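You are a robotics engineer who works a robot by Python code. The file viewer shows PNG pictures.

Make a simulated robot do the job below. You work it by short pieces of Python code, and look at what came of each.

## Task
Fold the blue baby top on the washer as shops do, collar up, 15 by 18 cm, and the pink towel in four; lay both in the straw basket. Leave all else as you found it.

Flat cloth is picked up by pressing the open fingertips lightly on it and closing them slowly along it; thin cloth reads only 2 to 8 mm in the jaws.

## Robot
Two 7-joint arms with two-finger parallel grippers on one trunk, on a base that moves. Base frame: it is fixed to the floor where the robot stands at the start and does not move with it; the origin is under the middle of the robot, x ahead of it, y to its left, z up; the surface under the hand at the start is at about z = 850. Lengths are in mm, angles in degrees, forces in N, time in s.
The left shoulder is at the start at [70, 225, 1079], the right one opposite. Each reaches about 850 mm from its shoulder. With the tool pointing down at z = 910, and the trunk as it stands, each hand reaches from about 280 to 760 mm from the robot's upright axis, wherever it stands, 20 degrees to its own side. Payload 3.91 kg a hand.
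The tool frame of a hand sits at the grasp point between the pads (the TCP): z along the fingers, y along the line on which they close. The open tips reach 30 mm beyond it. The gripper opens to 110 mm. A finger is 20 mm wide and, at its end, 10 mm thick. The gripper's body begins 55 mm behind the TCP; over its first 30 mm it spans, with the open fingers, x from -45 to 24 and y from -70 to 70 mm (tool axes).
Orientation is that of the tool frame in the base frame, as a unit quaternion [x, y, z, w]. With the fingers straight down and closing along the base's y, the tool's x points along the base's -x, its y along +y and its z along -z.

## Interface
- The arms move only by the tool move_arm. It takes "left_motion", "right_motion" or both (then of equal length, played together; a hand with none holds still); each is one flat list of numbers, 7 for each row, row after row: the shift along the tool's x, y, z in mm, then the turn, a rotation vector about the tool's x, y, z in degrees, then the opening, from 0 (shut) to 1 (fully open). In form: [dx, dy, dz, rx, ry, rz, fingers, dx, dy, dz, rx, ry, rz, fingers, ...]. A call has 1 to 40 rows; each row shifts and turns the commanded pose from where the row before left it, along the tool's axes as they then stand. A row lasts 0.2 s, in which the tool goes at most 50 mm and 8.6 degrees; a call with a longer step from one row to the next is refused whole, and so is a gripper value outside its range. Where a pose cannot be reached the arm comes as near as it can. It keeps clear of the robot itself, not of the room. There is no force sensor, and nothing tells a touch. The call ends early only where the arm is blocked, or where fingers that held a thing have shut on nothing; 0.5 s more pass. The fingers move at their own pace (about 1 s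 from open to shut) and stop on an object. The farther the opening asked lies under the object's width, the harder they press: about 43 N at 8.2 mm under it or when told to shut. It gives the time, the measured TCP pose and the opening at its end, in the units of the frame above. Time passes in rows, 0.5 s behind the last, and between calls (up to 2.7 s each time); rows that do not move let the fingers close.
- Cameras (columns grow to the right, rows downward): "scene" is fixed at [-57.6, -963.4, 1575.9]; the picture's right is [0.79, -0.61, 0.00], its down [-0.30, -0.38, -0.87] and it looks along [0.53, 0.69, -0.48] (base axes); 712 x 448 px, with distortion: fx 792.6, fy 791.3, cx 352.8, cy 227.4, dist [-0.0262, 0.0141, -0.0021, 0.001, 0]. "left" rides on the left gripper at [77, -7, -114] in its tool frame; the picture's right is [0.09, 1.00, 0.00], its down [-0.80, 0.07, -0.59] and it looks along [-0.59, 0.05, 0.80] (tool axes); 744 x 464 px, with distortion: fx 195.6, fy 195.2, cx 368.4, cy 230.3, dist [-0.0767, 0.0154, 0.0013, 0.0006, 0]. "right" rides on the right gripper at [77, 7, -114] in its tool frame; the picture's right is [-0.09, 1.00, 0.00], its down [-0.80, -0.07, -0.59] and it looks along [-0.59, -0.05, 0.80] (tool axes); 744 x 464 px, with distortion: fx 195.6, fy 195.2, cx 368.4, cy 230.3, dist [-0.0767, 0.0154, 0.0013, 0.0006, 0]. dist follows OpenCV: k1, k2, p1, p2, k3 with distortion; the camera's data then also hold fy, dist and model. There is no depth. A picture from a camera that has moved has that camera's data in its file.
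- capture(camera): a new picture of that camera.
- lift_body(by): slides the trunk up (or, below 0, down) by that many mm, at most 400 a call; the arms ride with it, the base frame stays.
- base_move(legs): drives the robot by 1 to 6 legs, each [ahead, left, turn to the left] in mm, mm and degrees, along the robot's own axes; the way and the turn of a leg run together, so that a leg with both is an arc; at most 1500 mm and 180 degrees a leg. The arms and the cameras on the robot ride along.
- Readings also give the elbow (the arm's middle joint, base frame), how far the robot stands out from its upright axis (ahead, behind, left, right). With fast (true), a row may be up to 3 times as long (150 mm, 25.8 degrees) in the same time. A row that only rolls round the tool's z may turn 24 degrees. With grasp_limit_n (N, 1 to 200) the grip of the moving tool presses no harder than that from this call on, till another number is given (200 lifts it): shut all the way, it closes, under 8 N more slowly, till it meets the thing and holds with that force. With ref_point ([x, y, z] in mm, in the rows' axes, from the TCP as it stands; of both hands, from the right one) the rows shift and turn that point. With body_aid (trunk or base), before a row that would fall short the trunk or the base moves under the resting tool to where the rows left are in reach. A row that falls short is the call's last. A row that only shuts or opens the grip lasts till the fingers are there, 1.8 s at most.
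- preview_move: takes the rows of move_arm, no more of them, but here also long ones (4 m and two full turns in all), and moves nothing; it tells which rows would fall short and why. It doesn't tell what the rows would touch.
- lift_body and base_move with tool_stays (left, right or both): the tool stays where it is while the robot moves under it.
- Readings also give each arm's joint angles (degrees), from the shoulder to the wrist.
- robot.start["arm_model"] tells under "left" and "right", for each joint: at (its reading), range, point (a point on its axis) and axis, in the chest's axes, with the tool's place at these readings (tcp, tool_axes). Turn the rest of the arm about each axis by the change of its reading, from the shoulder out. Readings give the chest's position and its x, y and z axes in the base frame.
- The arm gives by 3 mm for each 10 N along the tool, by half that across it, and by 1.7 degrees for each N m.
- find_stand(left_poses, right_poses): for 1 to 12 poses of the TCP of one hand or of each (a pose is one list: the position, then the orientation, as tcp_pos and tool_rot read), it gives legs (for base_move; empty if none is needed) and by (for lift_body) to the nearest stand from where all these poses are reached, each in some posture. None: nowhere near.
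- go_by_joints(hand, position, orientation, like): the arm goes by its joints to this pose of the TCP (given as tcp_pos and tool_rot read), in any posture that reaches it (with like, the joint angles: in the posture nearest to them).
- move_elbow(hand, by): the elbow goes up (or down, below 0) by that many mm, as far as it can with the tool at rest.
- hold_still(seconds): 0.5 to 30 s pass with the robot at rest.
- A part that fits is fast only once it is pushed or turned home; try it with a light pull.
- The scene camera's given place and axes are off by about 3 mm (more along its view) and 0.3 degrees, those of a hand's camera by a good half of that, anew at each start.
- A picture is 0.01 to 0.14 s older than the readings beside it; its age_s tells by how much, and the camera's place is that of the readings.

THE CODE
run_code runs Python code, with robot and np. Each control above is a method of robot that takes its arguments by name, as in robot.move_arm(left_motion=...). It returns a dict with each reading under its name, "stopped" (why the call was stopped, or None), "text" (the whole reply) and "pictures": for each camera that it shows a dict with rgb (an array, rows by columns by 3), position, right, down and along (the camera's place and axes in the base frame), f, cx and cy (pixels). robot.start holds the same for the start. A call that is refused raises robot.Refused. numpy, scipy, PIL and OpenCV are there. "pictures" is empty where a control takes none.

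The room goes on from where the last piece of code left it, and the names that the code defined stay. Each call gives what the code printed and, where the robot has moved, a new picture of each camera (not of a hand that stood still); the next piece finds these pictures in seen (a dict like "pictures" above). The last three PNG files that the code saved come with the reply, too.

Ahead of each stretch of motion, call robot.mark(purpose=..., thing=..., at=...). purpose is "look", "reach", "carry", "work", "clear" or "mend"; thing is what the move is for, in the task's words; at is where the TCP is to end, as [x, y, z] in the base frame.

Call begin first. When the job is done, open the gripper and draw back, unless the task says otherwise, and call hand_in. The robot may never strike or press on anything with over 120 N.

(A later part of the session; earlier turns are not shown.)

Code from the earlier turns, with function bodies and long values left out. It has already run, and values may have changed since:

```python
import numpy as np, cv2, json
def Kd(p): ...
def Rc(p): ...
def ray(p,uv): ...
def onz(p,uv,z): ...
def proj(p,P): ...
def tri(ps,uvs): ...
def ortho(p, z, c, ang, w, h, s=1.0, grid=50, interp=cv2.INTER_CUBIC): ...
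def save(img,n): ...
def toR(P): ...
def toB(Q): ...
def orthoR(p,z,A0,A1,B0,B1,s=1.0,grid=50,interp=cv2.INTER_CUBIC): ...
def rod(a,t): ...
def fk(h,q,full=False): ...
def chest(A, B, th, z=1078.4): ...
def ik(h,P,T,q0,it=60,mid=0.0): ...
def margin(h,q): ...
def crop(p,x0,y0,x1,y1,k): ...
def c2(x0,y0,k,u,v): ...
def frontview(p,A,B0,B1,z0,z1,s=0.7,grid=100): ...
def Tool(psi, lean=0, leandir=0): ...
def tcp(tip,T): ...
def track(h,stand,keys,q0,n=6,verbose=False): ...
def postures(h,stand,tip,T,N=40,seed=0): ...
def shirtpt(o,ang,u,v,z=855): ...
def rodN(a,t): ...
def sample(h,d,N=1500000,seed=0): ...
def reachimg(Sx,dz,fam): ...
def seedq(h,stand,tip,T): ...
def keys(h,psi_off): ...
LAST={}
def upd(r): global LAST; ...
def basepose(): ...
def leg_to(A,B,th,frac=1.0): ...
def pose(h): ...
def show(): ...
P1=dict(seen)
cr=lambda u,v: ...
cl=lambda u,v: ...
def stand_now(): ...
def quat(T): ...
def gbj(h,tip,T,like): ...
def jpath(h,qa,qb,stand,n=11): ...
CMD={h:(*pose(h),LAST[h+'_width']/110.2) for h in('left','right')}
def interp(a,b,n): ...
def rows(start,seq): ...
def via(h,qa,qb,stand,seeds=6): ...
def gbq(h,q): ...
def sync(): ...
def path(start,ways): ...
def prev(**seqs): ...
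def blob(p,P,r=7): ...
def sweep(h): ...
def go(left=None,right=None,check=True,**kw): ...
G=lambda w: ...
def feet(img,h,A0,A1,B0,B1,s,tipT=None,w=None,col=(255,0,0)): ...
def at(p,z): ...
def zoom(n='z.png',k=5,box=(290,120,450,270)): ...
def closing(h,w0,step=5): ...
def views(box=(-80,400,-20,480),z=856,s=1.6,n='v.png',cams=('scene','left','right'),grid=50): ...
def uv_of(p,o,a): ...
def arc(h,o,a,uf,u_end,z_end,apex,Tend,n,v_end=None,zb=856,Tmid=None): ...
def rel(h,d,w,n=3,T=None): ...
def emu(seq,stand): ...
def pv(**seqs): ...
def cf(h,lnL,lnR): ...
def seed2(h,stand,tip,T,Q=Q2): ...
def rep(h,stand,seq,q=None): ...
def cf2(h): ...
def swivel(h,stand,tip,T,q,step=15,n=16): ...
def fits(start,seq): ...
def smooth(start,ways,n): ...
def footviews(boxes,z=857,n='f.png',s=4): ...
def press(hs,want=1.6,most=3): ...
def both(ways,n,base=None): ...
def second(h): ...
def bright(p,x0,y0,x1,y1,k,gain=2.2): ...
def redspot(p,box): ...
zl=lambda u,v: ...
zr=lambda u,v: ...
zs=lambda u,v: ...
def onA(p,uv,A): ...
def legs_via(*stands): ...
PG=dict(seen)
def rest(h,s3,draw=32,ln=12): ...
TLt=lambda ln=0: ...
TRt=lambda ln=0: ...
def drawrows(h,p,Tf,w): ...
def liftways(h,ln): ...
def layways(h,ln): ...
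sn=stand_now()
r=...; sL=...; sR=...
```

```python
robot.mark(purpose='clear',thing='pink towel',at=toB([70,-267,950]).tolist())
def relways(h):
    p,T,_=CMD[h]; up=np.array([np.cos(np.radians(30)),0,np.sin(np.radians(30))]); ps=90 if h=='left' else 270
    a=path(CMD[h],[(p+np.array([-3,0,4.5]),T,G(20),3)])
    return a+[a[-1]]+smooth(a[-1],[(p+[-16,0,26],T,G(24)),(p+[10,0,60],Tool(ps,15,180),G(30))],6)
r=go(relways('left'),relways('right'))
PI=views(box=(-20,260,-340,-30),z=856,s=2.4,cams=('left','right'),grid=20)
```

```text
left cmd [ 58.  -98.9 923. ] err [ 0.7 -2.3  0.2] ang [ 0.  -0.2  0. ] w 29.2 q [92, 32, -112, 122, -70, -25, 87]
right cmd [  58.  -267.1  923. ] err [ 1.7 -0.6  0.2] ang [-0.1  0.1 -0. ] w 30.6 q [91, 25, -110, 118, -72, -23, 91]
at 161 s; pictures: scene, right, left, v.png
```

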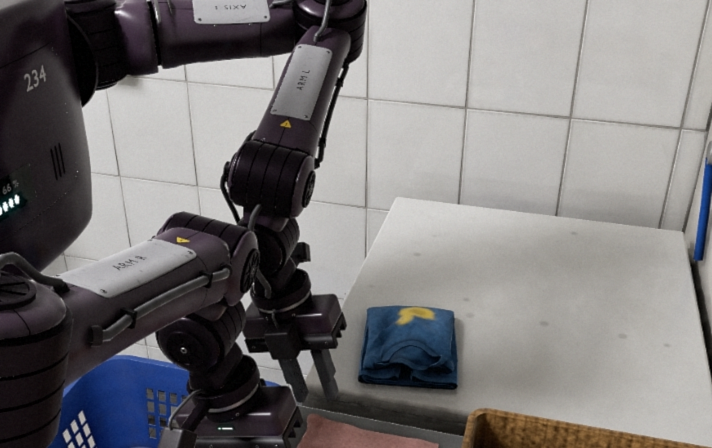

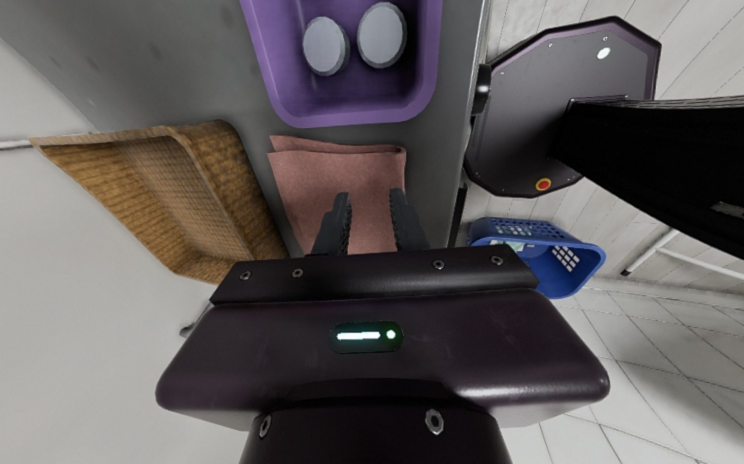

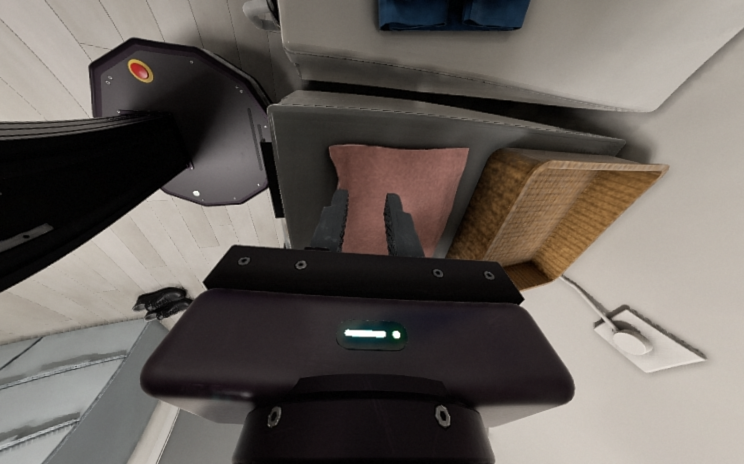

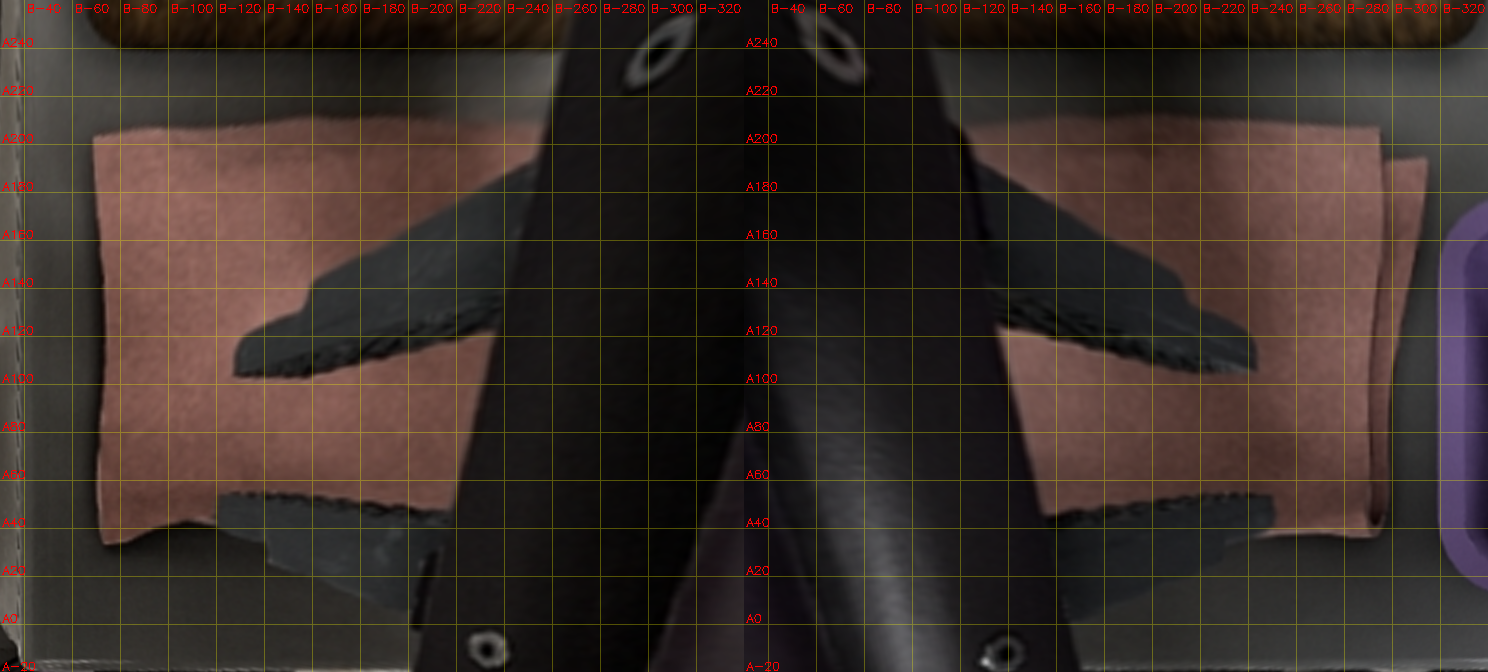

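```python
show()
Pn=views(box=(-20,280,-380,-20),z=856,s=2.0,n='v.png',grid=50)
save(Pn['scene']['rgb'],'s.png')
save(np.hstack([Pn['left']['rgb'],Pn['right']['rgb']]),'h.png')
```

```text
t 161.4 stopped None base [-342.6 -201.5   -0.1] chest z 1303.5
  left tip [  58.7 -101.2  923.2] psi 90.0 z [ 0.26  0.   -0.97] w 29.2 q [92.4, 32.5, -112.5, 121.7, -69.9, -24.6, 87.0] elbow [ -10.  169. 1307.]
  right tip [  59.7 -267.7  923.2] psi 270.0 z [ 0.26 -0.   -0.97] w 30.6 q [90.8, 25.3, -110.0, 117.7, -72.5, -23.4, 91.0] elbow [   7. -538. 1301.]
at 161 s; pictures: s.png, h.png
```

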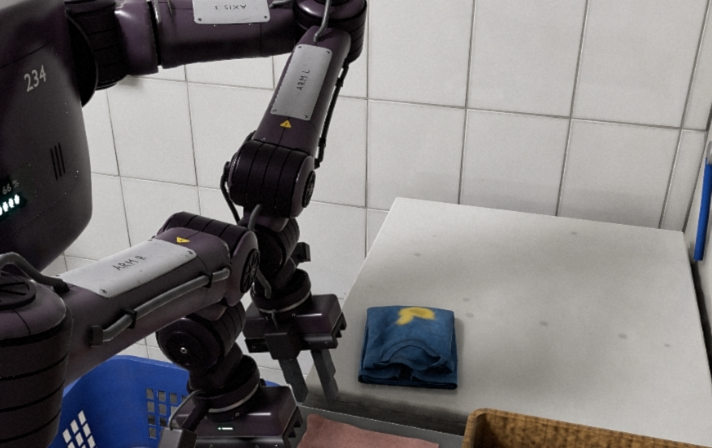

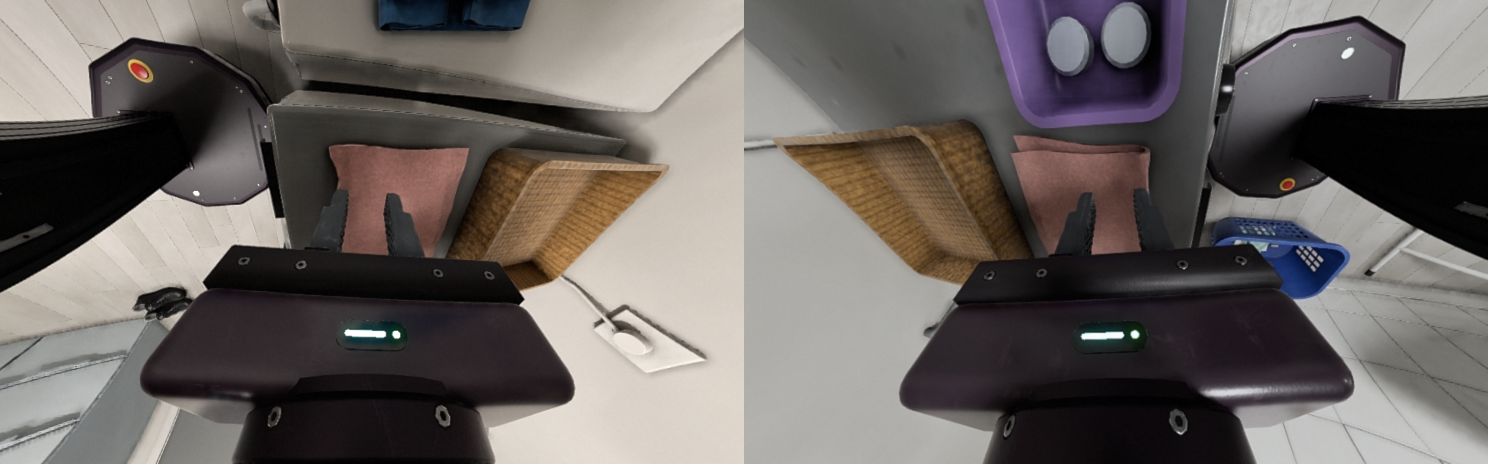

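View /tmp/v.png

```text
The path /tmp/v.png does not exist. Please provide a valid path.
```

```python
import os; print(os.getcwd())
ims=[orthoR(Pn[c],856,0,260,-350,-30,2.2,50) for c in ('left','right')]
save(np.hstack([bright(i) if False else i for i in ims]),'v2.png')
save(orthoR(Pn['scene'],856,0,260,-350,-30,2.2,50),'v3.png')
```

```text
/workdir/runs/start0
at 161 s; pictures: v2.png, v3.png
```

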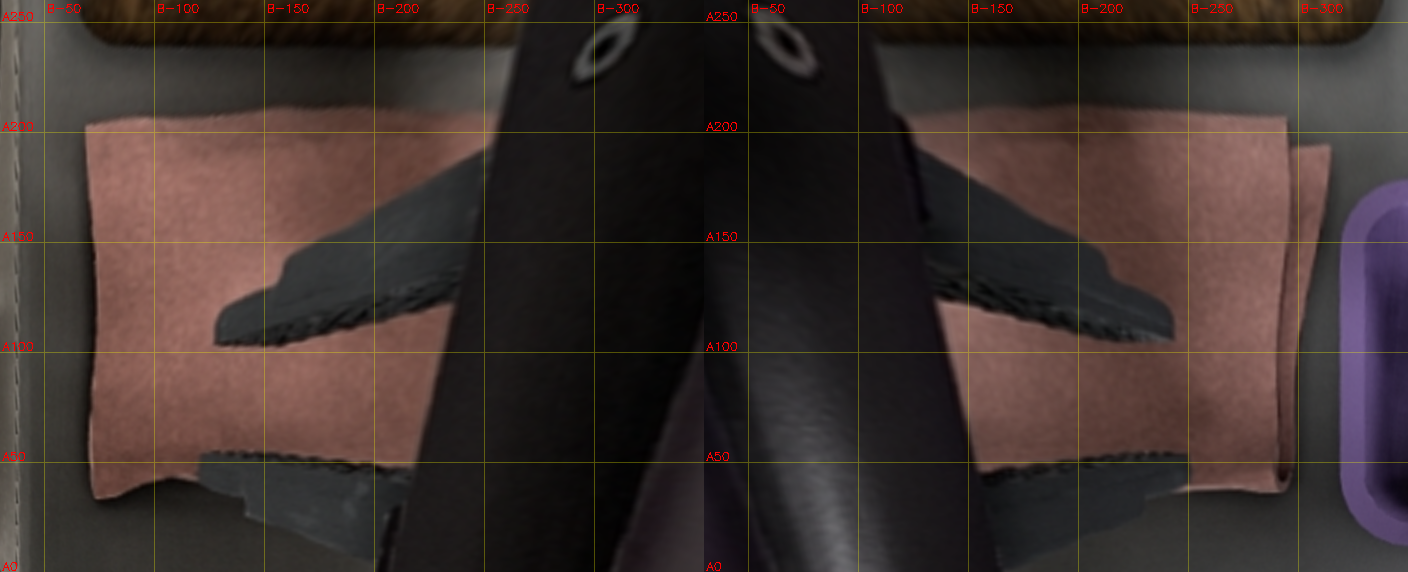

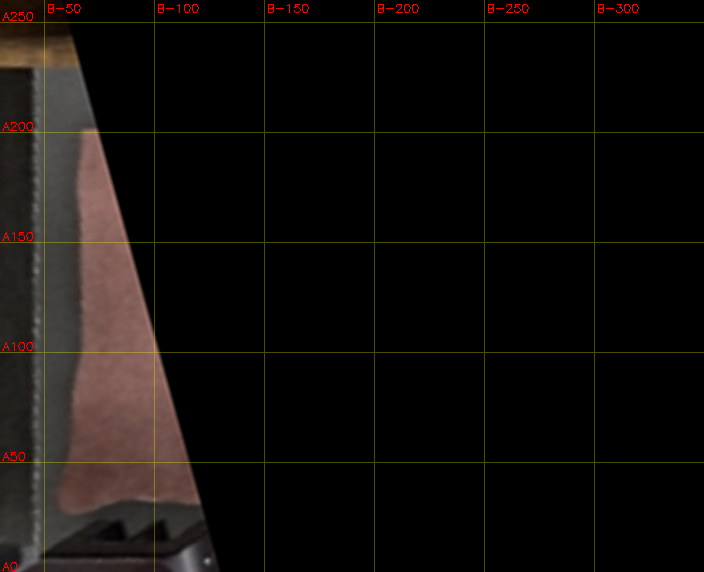

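```python
TL5,TR5=Tool(90,5,180),Tool(270,5,180)
pl=np.array([41,-93,851.6]); pr=np.array([39,-274,851.6])
robot.mark(purpose='mend',thing='pink towel',at=toB(tcp(pl,TL5)).tolist())
sl=path(CMD['left'],[(at(pl,888),Tool(90,8,180),G(30),1),(at(pl,862),TL5,G(30),1),(pl,TL5,G(30),2)])
sr=path(CMD['right'],[(at(pr,888),Tool(270,8,180),G(30),1),(at(pr,862),TR5,G(30),1),(pr,TR5,G(30),2)])
print(len(sl),len(sr))
r=go(left=sl,right=sr)
zoom('z.png',5,(290,120,450,270))
footviews({'left':(0,110,-150,-40),'right':(0,110,-330,-220)},856)
```

```text
4 4
left cmd [ 41.  -93.  851.6] err [ 1.3 -2.   2.3] ang [ 0.1 -0.4 -0. ] w 29.2 q [85, 31, -116, 111, -63, -20, 78]
right cmd [  39.  -274.   851.6] err [ 1.8 -0.1  1.6] ang [-0.  -0.4 -0. ] w 30.6 q [84, 25, -114, 108, -65, -19, 82]
at 163 s; pictures: scene, right, left, z.png, f.png
```

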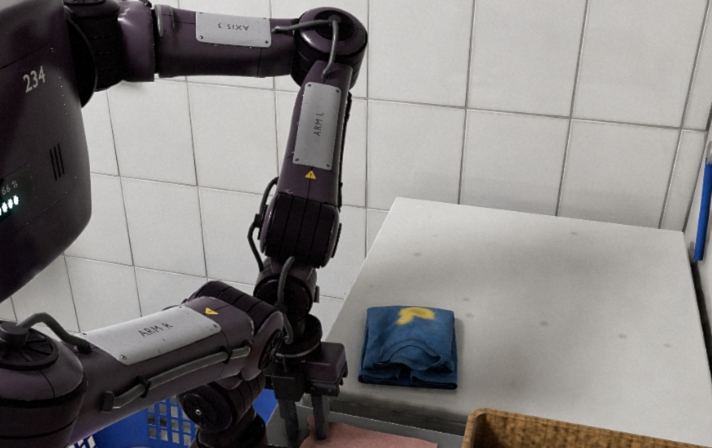

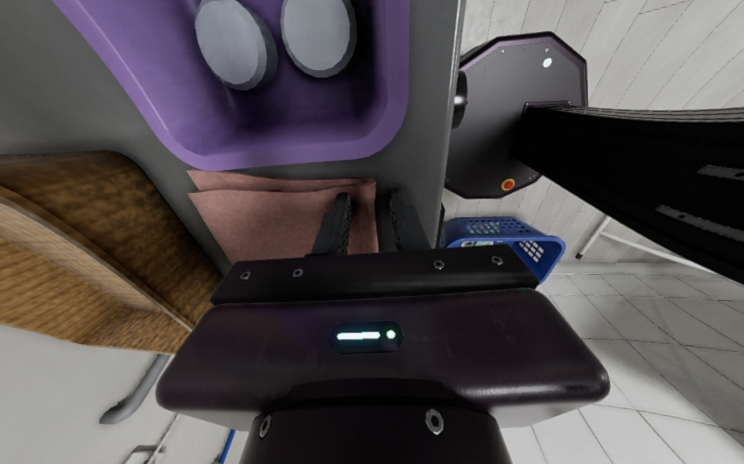

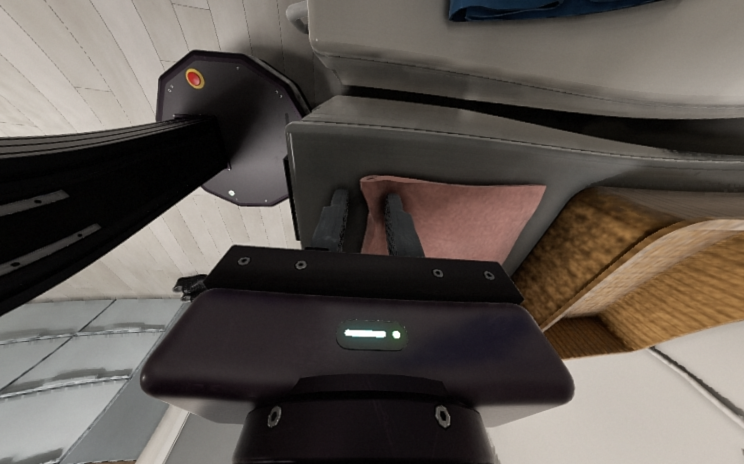

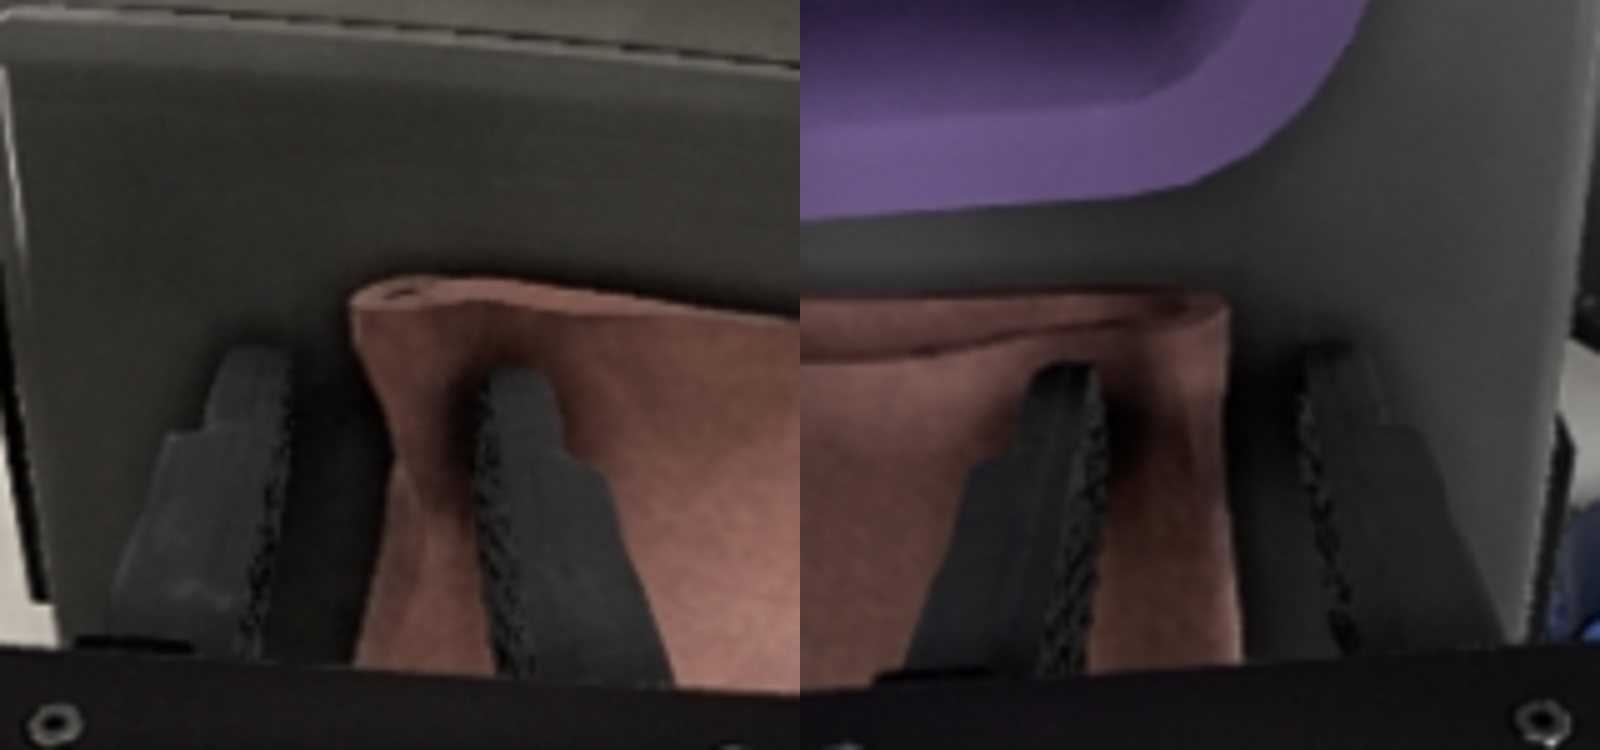

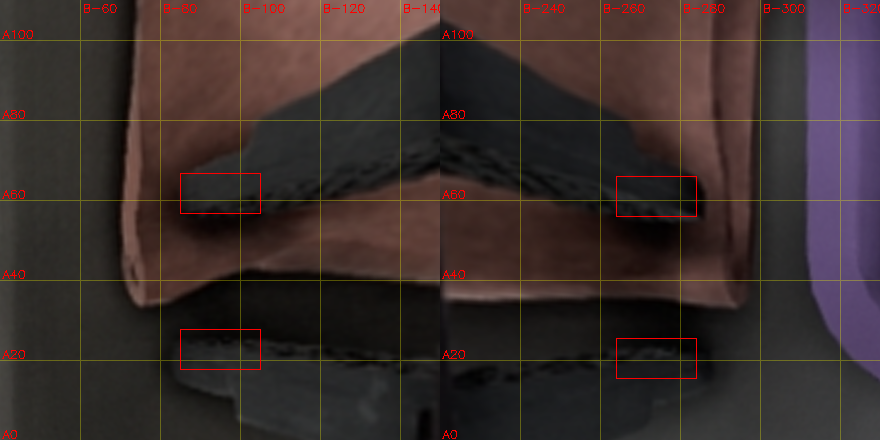

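```python
r=go(left=closing('left',30),right=closing('right',30))
zoom('z.png',5,(290,120,450,270))
```

```text
left cmd [ 41.  -93.  851.6] err [ 2.4 -2.2  3.2] ang [-0.  -0.5 -0.2] w 6.8 q [85, 31, -116, 111, -63, -20, 77]
right cmd [  39.  -274.   851.6] err [3.1 0.8 2.8] ang [ 0.2 -0.3 -0.1] w 7.1 q [84, 25, -114, 108, -65, -19, 81]
at 170 s; pictures: scene, right, left, z.png
```

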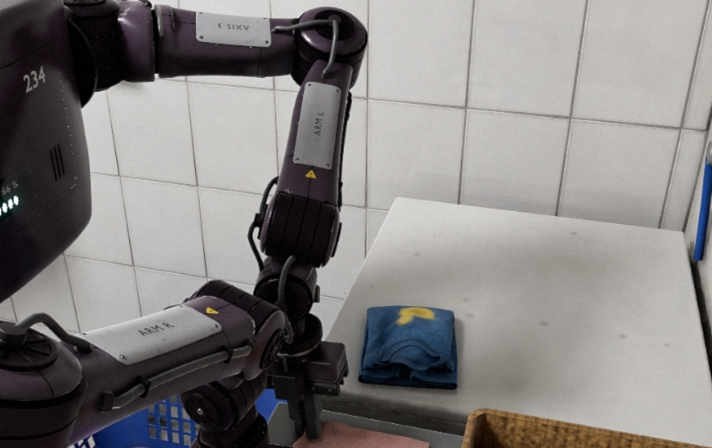

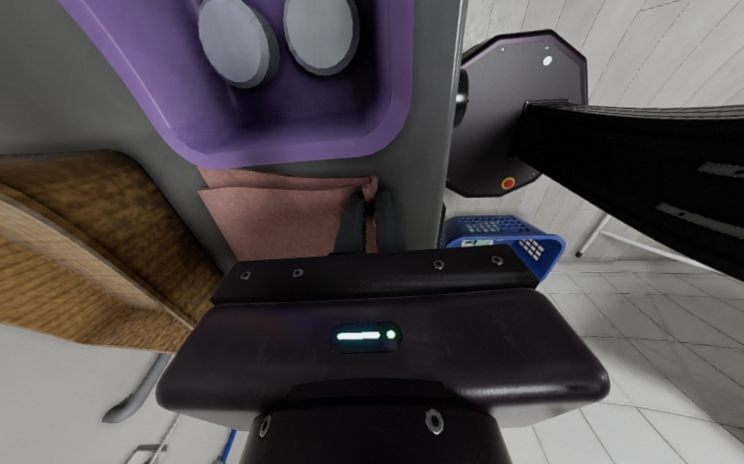

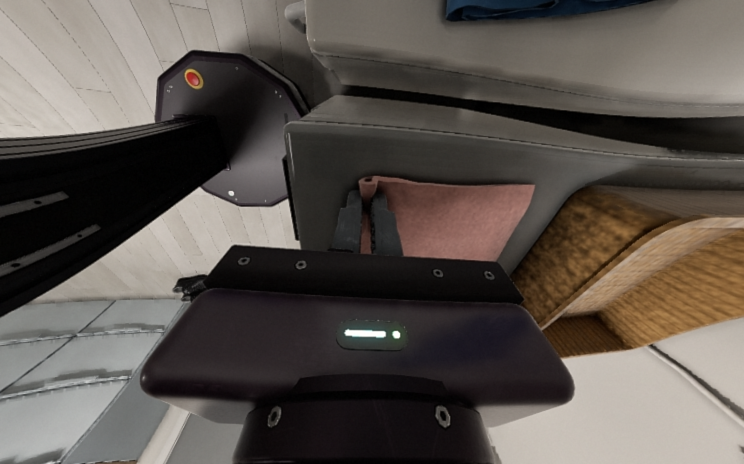

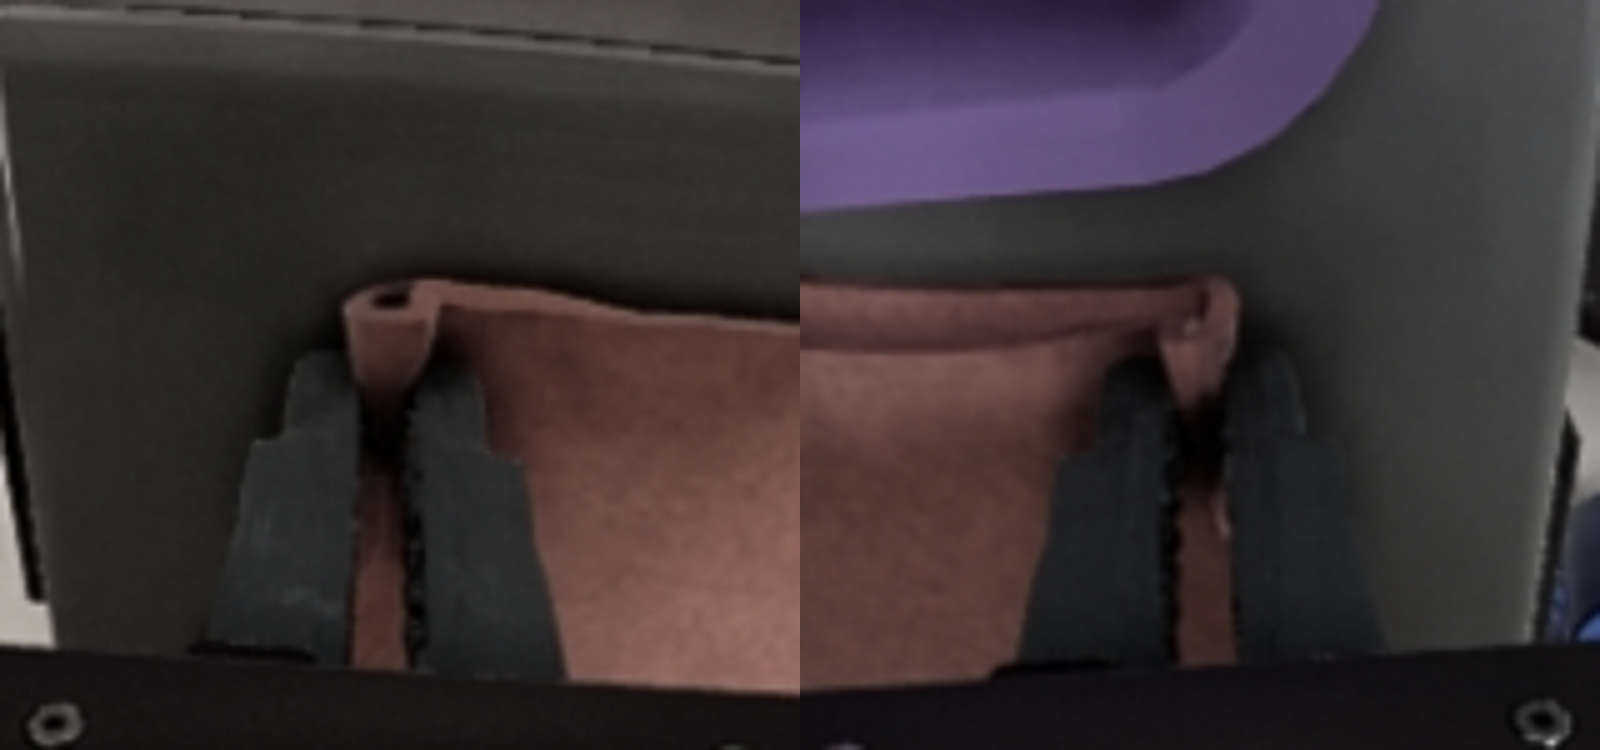

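```python
el=np.array([185,-94.5,1030.]); er=np.array([185,-273.5,1030.])
robot.mark(purpose='mend',thing='pink towel',at=toB(tcp(el,TL5)).tolist())
def lift(h,T,B):
    return smooth(CMD[h],[([52,B,885],T,0),([120,B,975],T,0),([185,B,1030],T,0)],9)
sl=lift('left',TL5,-94.5); sr=lift('right',TR5,-273.5)
print([s[0].round(0).tolist() for s in sl])
r=go(left=sl,right=sr)
zoom('z.png',4,(270,100,470,280))
```

```text
[[46.0, -94.0, 869.0], [55.0, -94.0, 891.0], [69.0, -94.0, 915.0], [88.0, -94.0, 940.0], [109.0, -94.0, 964.0], [131.0, -94.0, 986.0], [151.0, -94.0, 1004.0], [170.0, -94.0, 1019.0], [185.0, -94.0, 1030.0]]
left cmd [ 185.   -94.5 1030. ] err [ 1.1 -1.9  0.3] ang [ 0.1 -0.2 -0.2] w 6.1 q [112, 24, -116, 94, -70, 14, 68]
right cmd [ 185.  -273.5 1030. ] err [ 1.4 -0.8 -0.9] ang [ 0.1 -0.  -0.1] w 6.1 q [110, 20, -114, 91, -71, 14, 71]
at 174 s; pictures: scene, right, left, z.png
```

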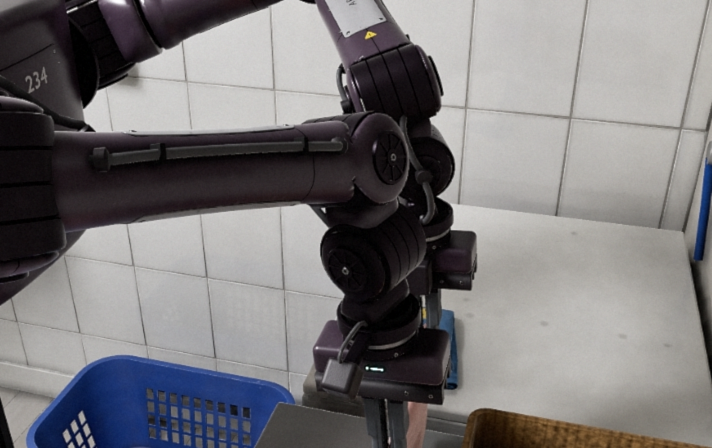

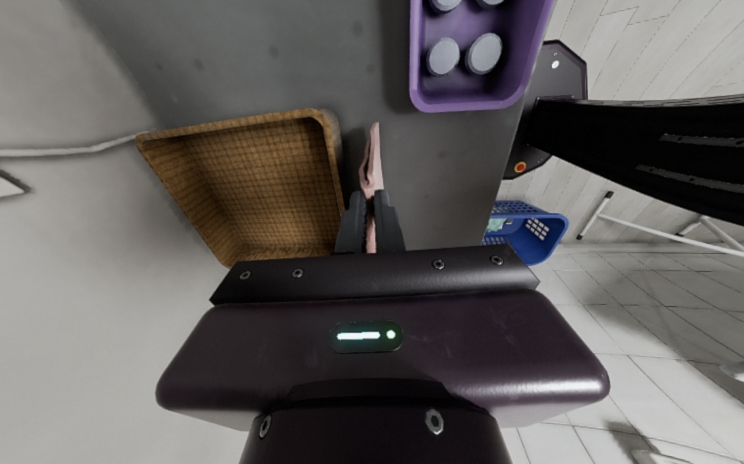

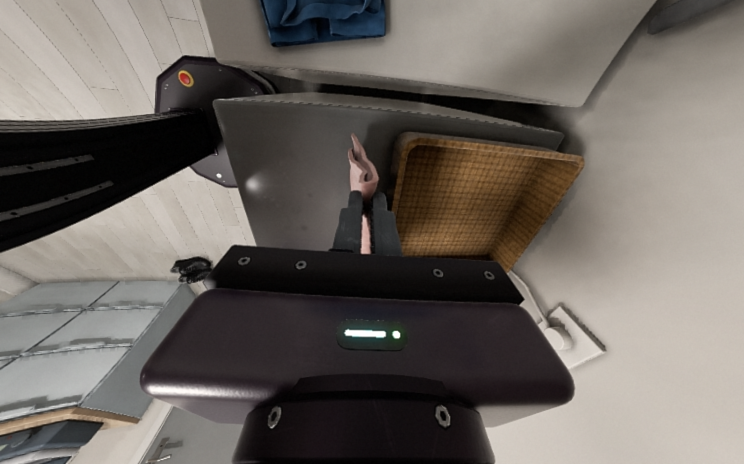

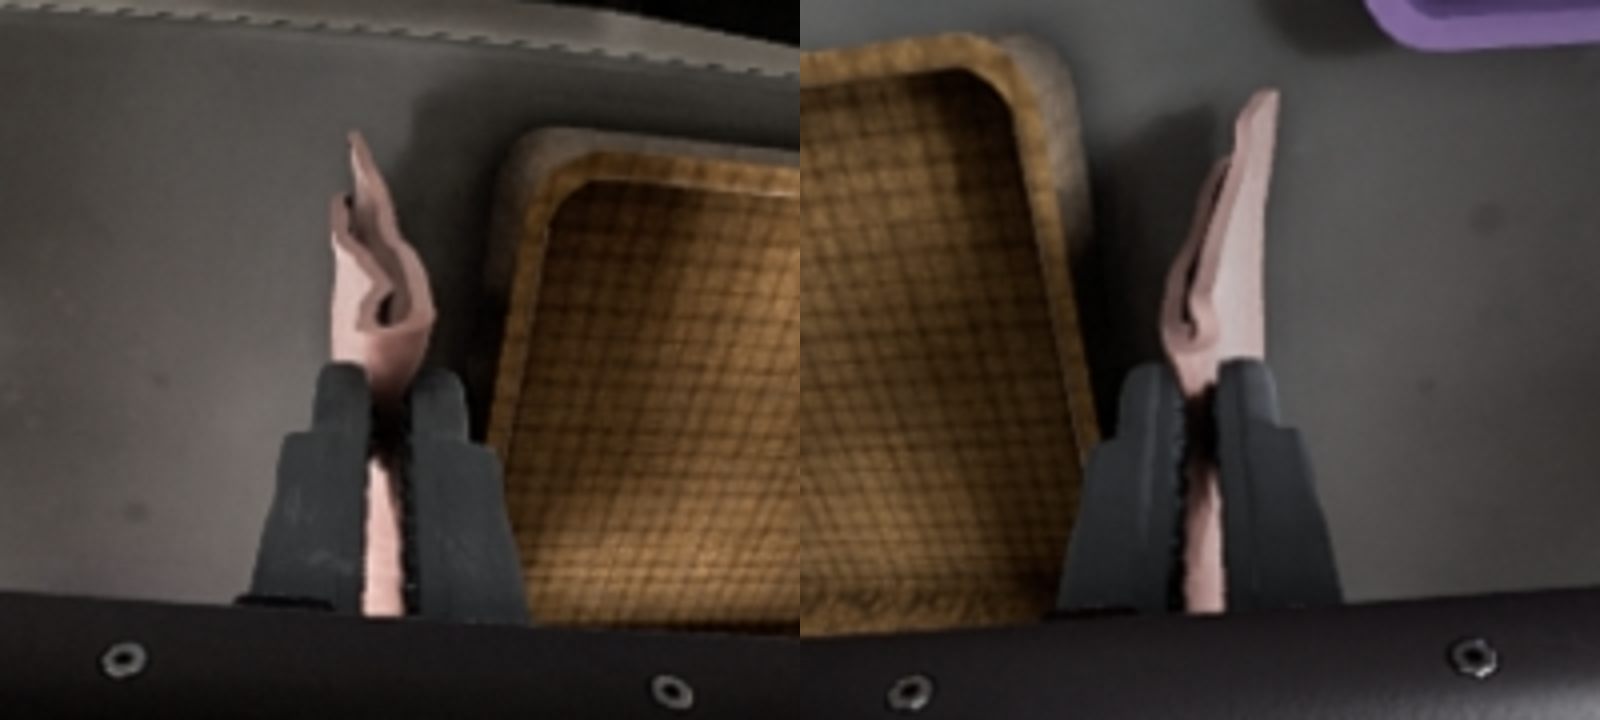

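```python
pl_=robot.capture(camera='left')['pictures']['left']; pr_=robot.capture(camera='right')['pictures']['right']
save(np.hstack([crop(pl_,335,115,400,205,10),crop(pr_,340,115,405,205,10)]),'z.png')
def px(x,y,x0=270,y0=100,k=4): return (x0+x/k-0.5+0.5/k*0,y0+y/k-0.5)
for nm,p,uv in [('L top',pl_,px(355,132)),('L low',pl_,px(338,195)),('R low',pr_,px(1272-800,90)),('R top',pr_,px(1228-800,157))]:
    print(nm,[toR(onz(p,[uv],z)[0]).round(0).tolist() for z in (865,873,885)])
print(toR(pl_['position']),toR(pr_['position']))
```

```text
L top [[184.0, -71.0, 865.0], [184.0, -69.0, 873.0], [183.0, -67.0, 885.0]]
L low [[179.0, -93.0, 865.0], [179.0, -92.0, 873.0], [178.0, -89.0, 885.0]]
R low [[170.0, -313.0, 865.0], [170.0, -314.0, 873.0], [170.0, -315.0, 885.0]]
R top [[187.0, -291.0, 865.0], [186.0, -293.0, 873.0], [186.0, -295.0, 885.0]]
[ 166.05003679  -19.00724285 1174.5       ] [ 166.45505193 -352.06750161 1171.5       ]
at 175 s; pictures: z.png
```

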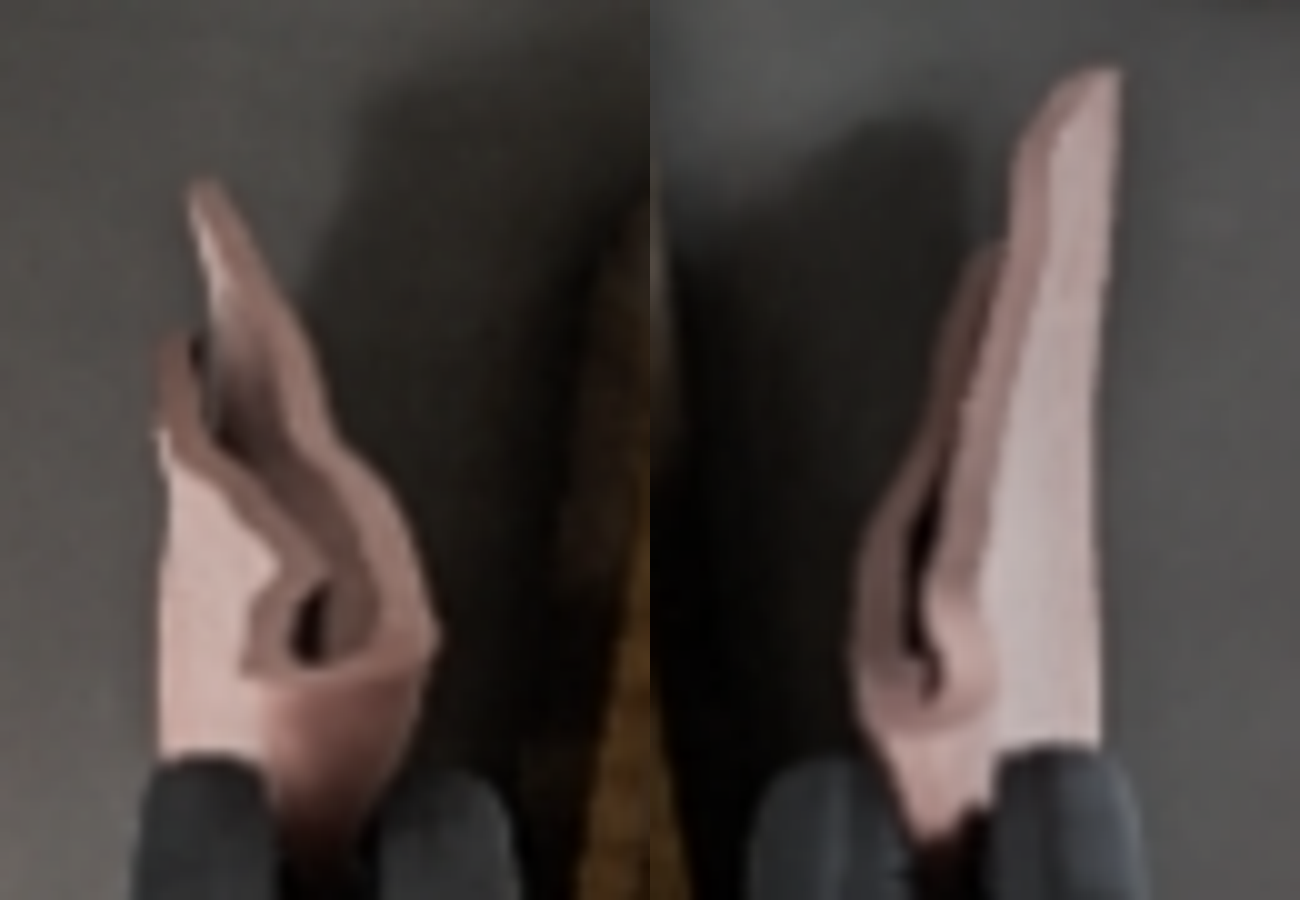

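```python
def ispic(v): return isinstance(v,dict) and 'rgb' in v
found=[]
for k,v in list(globals().items()):
    if ispic(v): found.append((k,v))
    elif isinstance(v,dict):
        for kk,vv in v.items():
            if ispic(vv): found.append((k+'.'+str(kk),vv))
            elif isinstance(vv,dict):
                for k3,v3 in vv.items():
                    if ispic(v3): found.append((k+'.'+str(kk)+'.'+str(k3),v3))
for k,v in found:
    im=v['rgb'].astype(int); pink=((im[...,0]-im[...,1]>30)&(im[...,0]-im[...,2]>30)&(abs(im[...,1]-im[...,2])<14)).sum()
    print(k,toR(v['position']).round(0),pink)
print(os.listdir('.'))
```

```text
seen.scene [ 294. -807. 1576.] 144
seen.right [ 166. -352. 1172.] 186
seen.left [ 166.  -19. 1174.] 429
st.pictures.scene [ 294. -807. 1576.] 0
st.pictures.right [   7. -110. 1205.] 13326
st.pictures.left [-299.   80. 1167.] 0
p [ 166. -352. 1172.] 126
P0.scene [ 294. -807. 1576.] 0
P0.right [   7. -110. 1205.] 13326
P0.left [-299.   80. 1167.] 0
S [ 294. -807. 1576.] 0
Rr [   7. -110. 1205.] 13326
Ll [-299.   80. 1167.] 0
P1.scene [ 294. -807. 1576.] 0
P1.right [  20. -348. 1471.] 5346
P1.left [ -85.   -3. 1432.] 5198
R1 [  20. -348. 1471.] 5346
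L1 [ -85.   -3. 1432.] 5198
P2.scene [ 294. -807. 1576.] 0
P2.right [  92. -128. 1076.] 22
P2.left [  22.  405. 1112.] 41
L2 [  22.  405. 1112.] 41
P3.scene [ 294. -807. 1576.] 0
P3.right [ 165.   56. 1024.] 0
P3.left [  67.  422. 1025.] 23
L3 [  67.  422. 1025.] 23
R3 [ 165.   56. 1024.] 0
P4.scene [ 294. -807. 1576.] 0
P4.left [ -53.  336. 1025.] 22
P4.right [  25.  -36. 1012.] 28
P5.scene [ 294. -807. 1576.] 0
P5.left [ 112.  346. 1015.] 29
P5.right [  73.  -34. 1011.] 28
P6.scene [ 294. -807. 1576.] 0
P6.left [ 211.  352. 1025.] 0
P6.right [ 183.  -27. 1025.] 0
P7.scene [ 294. -807. 1576.] 0
P7.left [289. 353. 997.] 0
P7.right [243. -29. 995.] 0
P8.scene [ 294. -807. 1576.] 0
P8.left [ 111.  348. 1020.] 24
P8.right [ 179.  -32. 1011.] 0
P9.scene [ 294. -807. 1576.] 0
P9.left [  54.  346. 1039.] 21
P9.right [ 129.  -33. 1037.] 17
PS [ 294. -807. 1576.] 0
PA.scene [ 294. -807. 1576.] 0
PA.left [-33.  76. 996.] 5
PA.right [ 247.   81. 1032.] 0
PB.scene [ 294. -807. 1576.] 0
PB.left [-30.  42. 988.] 6
PB.right [ 249.   64. 1024.] 0
PC.scene [ 294. -807. 1576.] 0
PC.left [ -58.  255. 1107.] 853
PC.right [ 221.  255. 1151.] 0
PD.scene [ 294. -807. 1576.] 0
PD.left [ -17.  -41. 1014.] 5476
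PD.right [ 257.   -7. 1051.] 65
PE.scene [ 294. -807. 1576.] 0
PE.left [  39.  347. 1119.] 46
PE.right [ 239.   91. 1119.] 149
PF.scene [ 294. -807. 1576.] 0
PF.right [ 248.   52. 1120.] 159
PF.left [  58.  316. 1119.] 44
R2 [  92. -128. 1076.] 22
PG.scene [ 294. -807. 1576.] 0
PG.right [ 184. -635. 1120.] 19290
PG.left [ 177. -310. 1120.] 20590
PH.left [ 284. -308.  998.] 15599
PH.right [ 300. -630.  997.] 21301
PI.left [  14.  -24. 1062.] 9216
PI.right [  16. -345. 1060.] 3881
Pn.scene [ 294. -807. 1576.] 1827
Pn.left [  14.  -24. 1062.] 9658
Pn.right [  16. -345. 1060.] 5664
pl_ [ 166.  -19. 1174.] 459
pr_ [ 166. -352. 1172.] 126
['now.json', '.link', 'left0.png', '.new', 'a.png', '.mark', 'c.png', 's.png', 'h.png', 'v2.png', '.shown', 'v.png', 'right0.png', 'z.png', 'scene0.png', 'v3.png', 'printed.txt', 'pics', 'y.png', 'f.png', 'b.png']
at 175 s; pictures: none, as the robot has not moved
```

```python
box=(-30,400,-660,-30)
save(np.hstack([orthoR(P1['right'],854,*box,1.2,50),orthoR(P1['left'],854,*box,1.2,50)]),'a.png')
save(np.hstack([orthoR(PG['left'],854,100,560,-660,-260,1.6,50),orthoR(PG['right'],854,100,560,-660,-260,1.6,50)]),'b.png')
save(np.hstack([orthoR(PI['left'],854,0,260,-350,-30,2.2,50),orthoR(PI['right'],854,0,260,-350,-30,2.2,50)]),'c.png')
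```

```text
at 175 s; pictures: a.png, b.png, c.png
```

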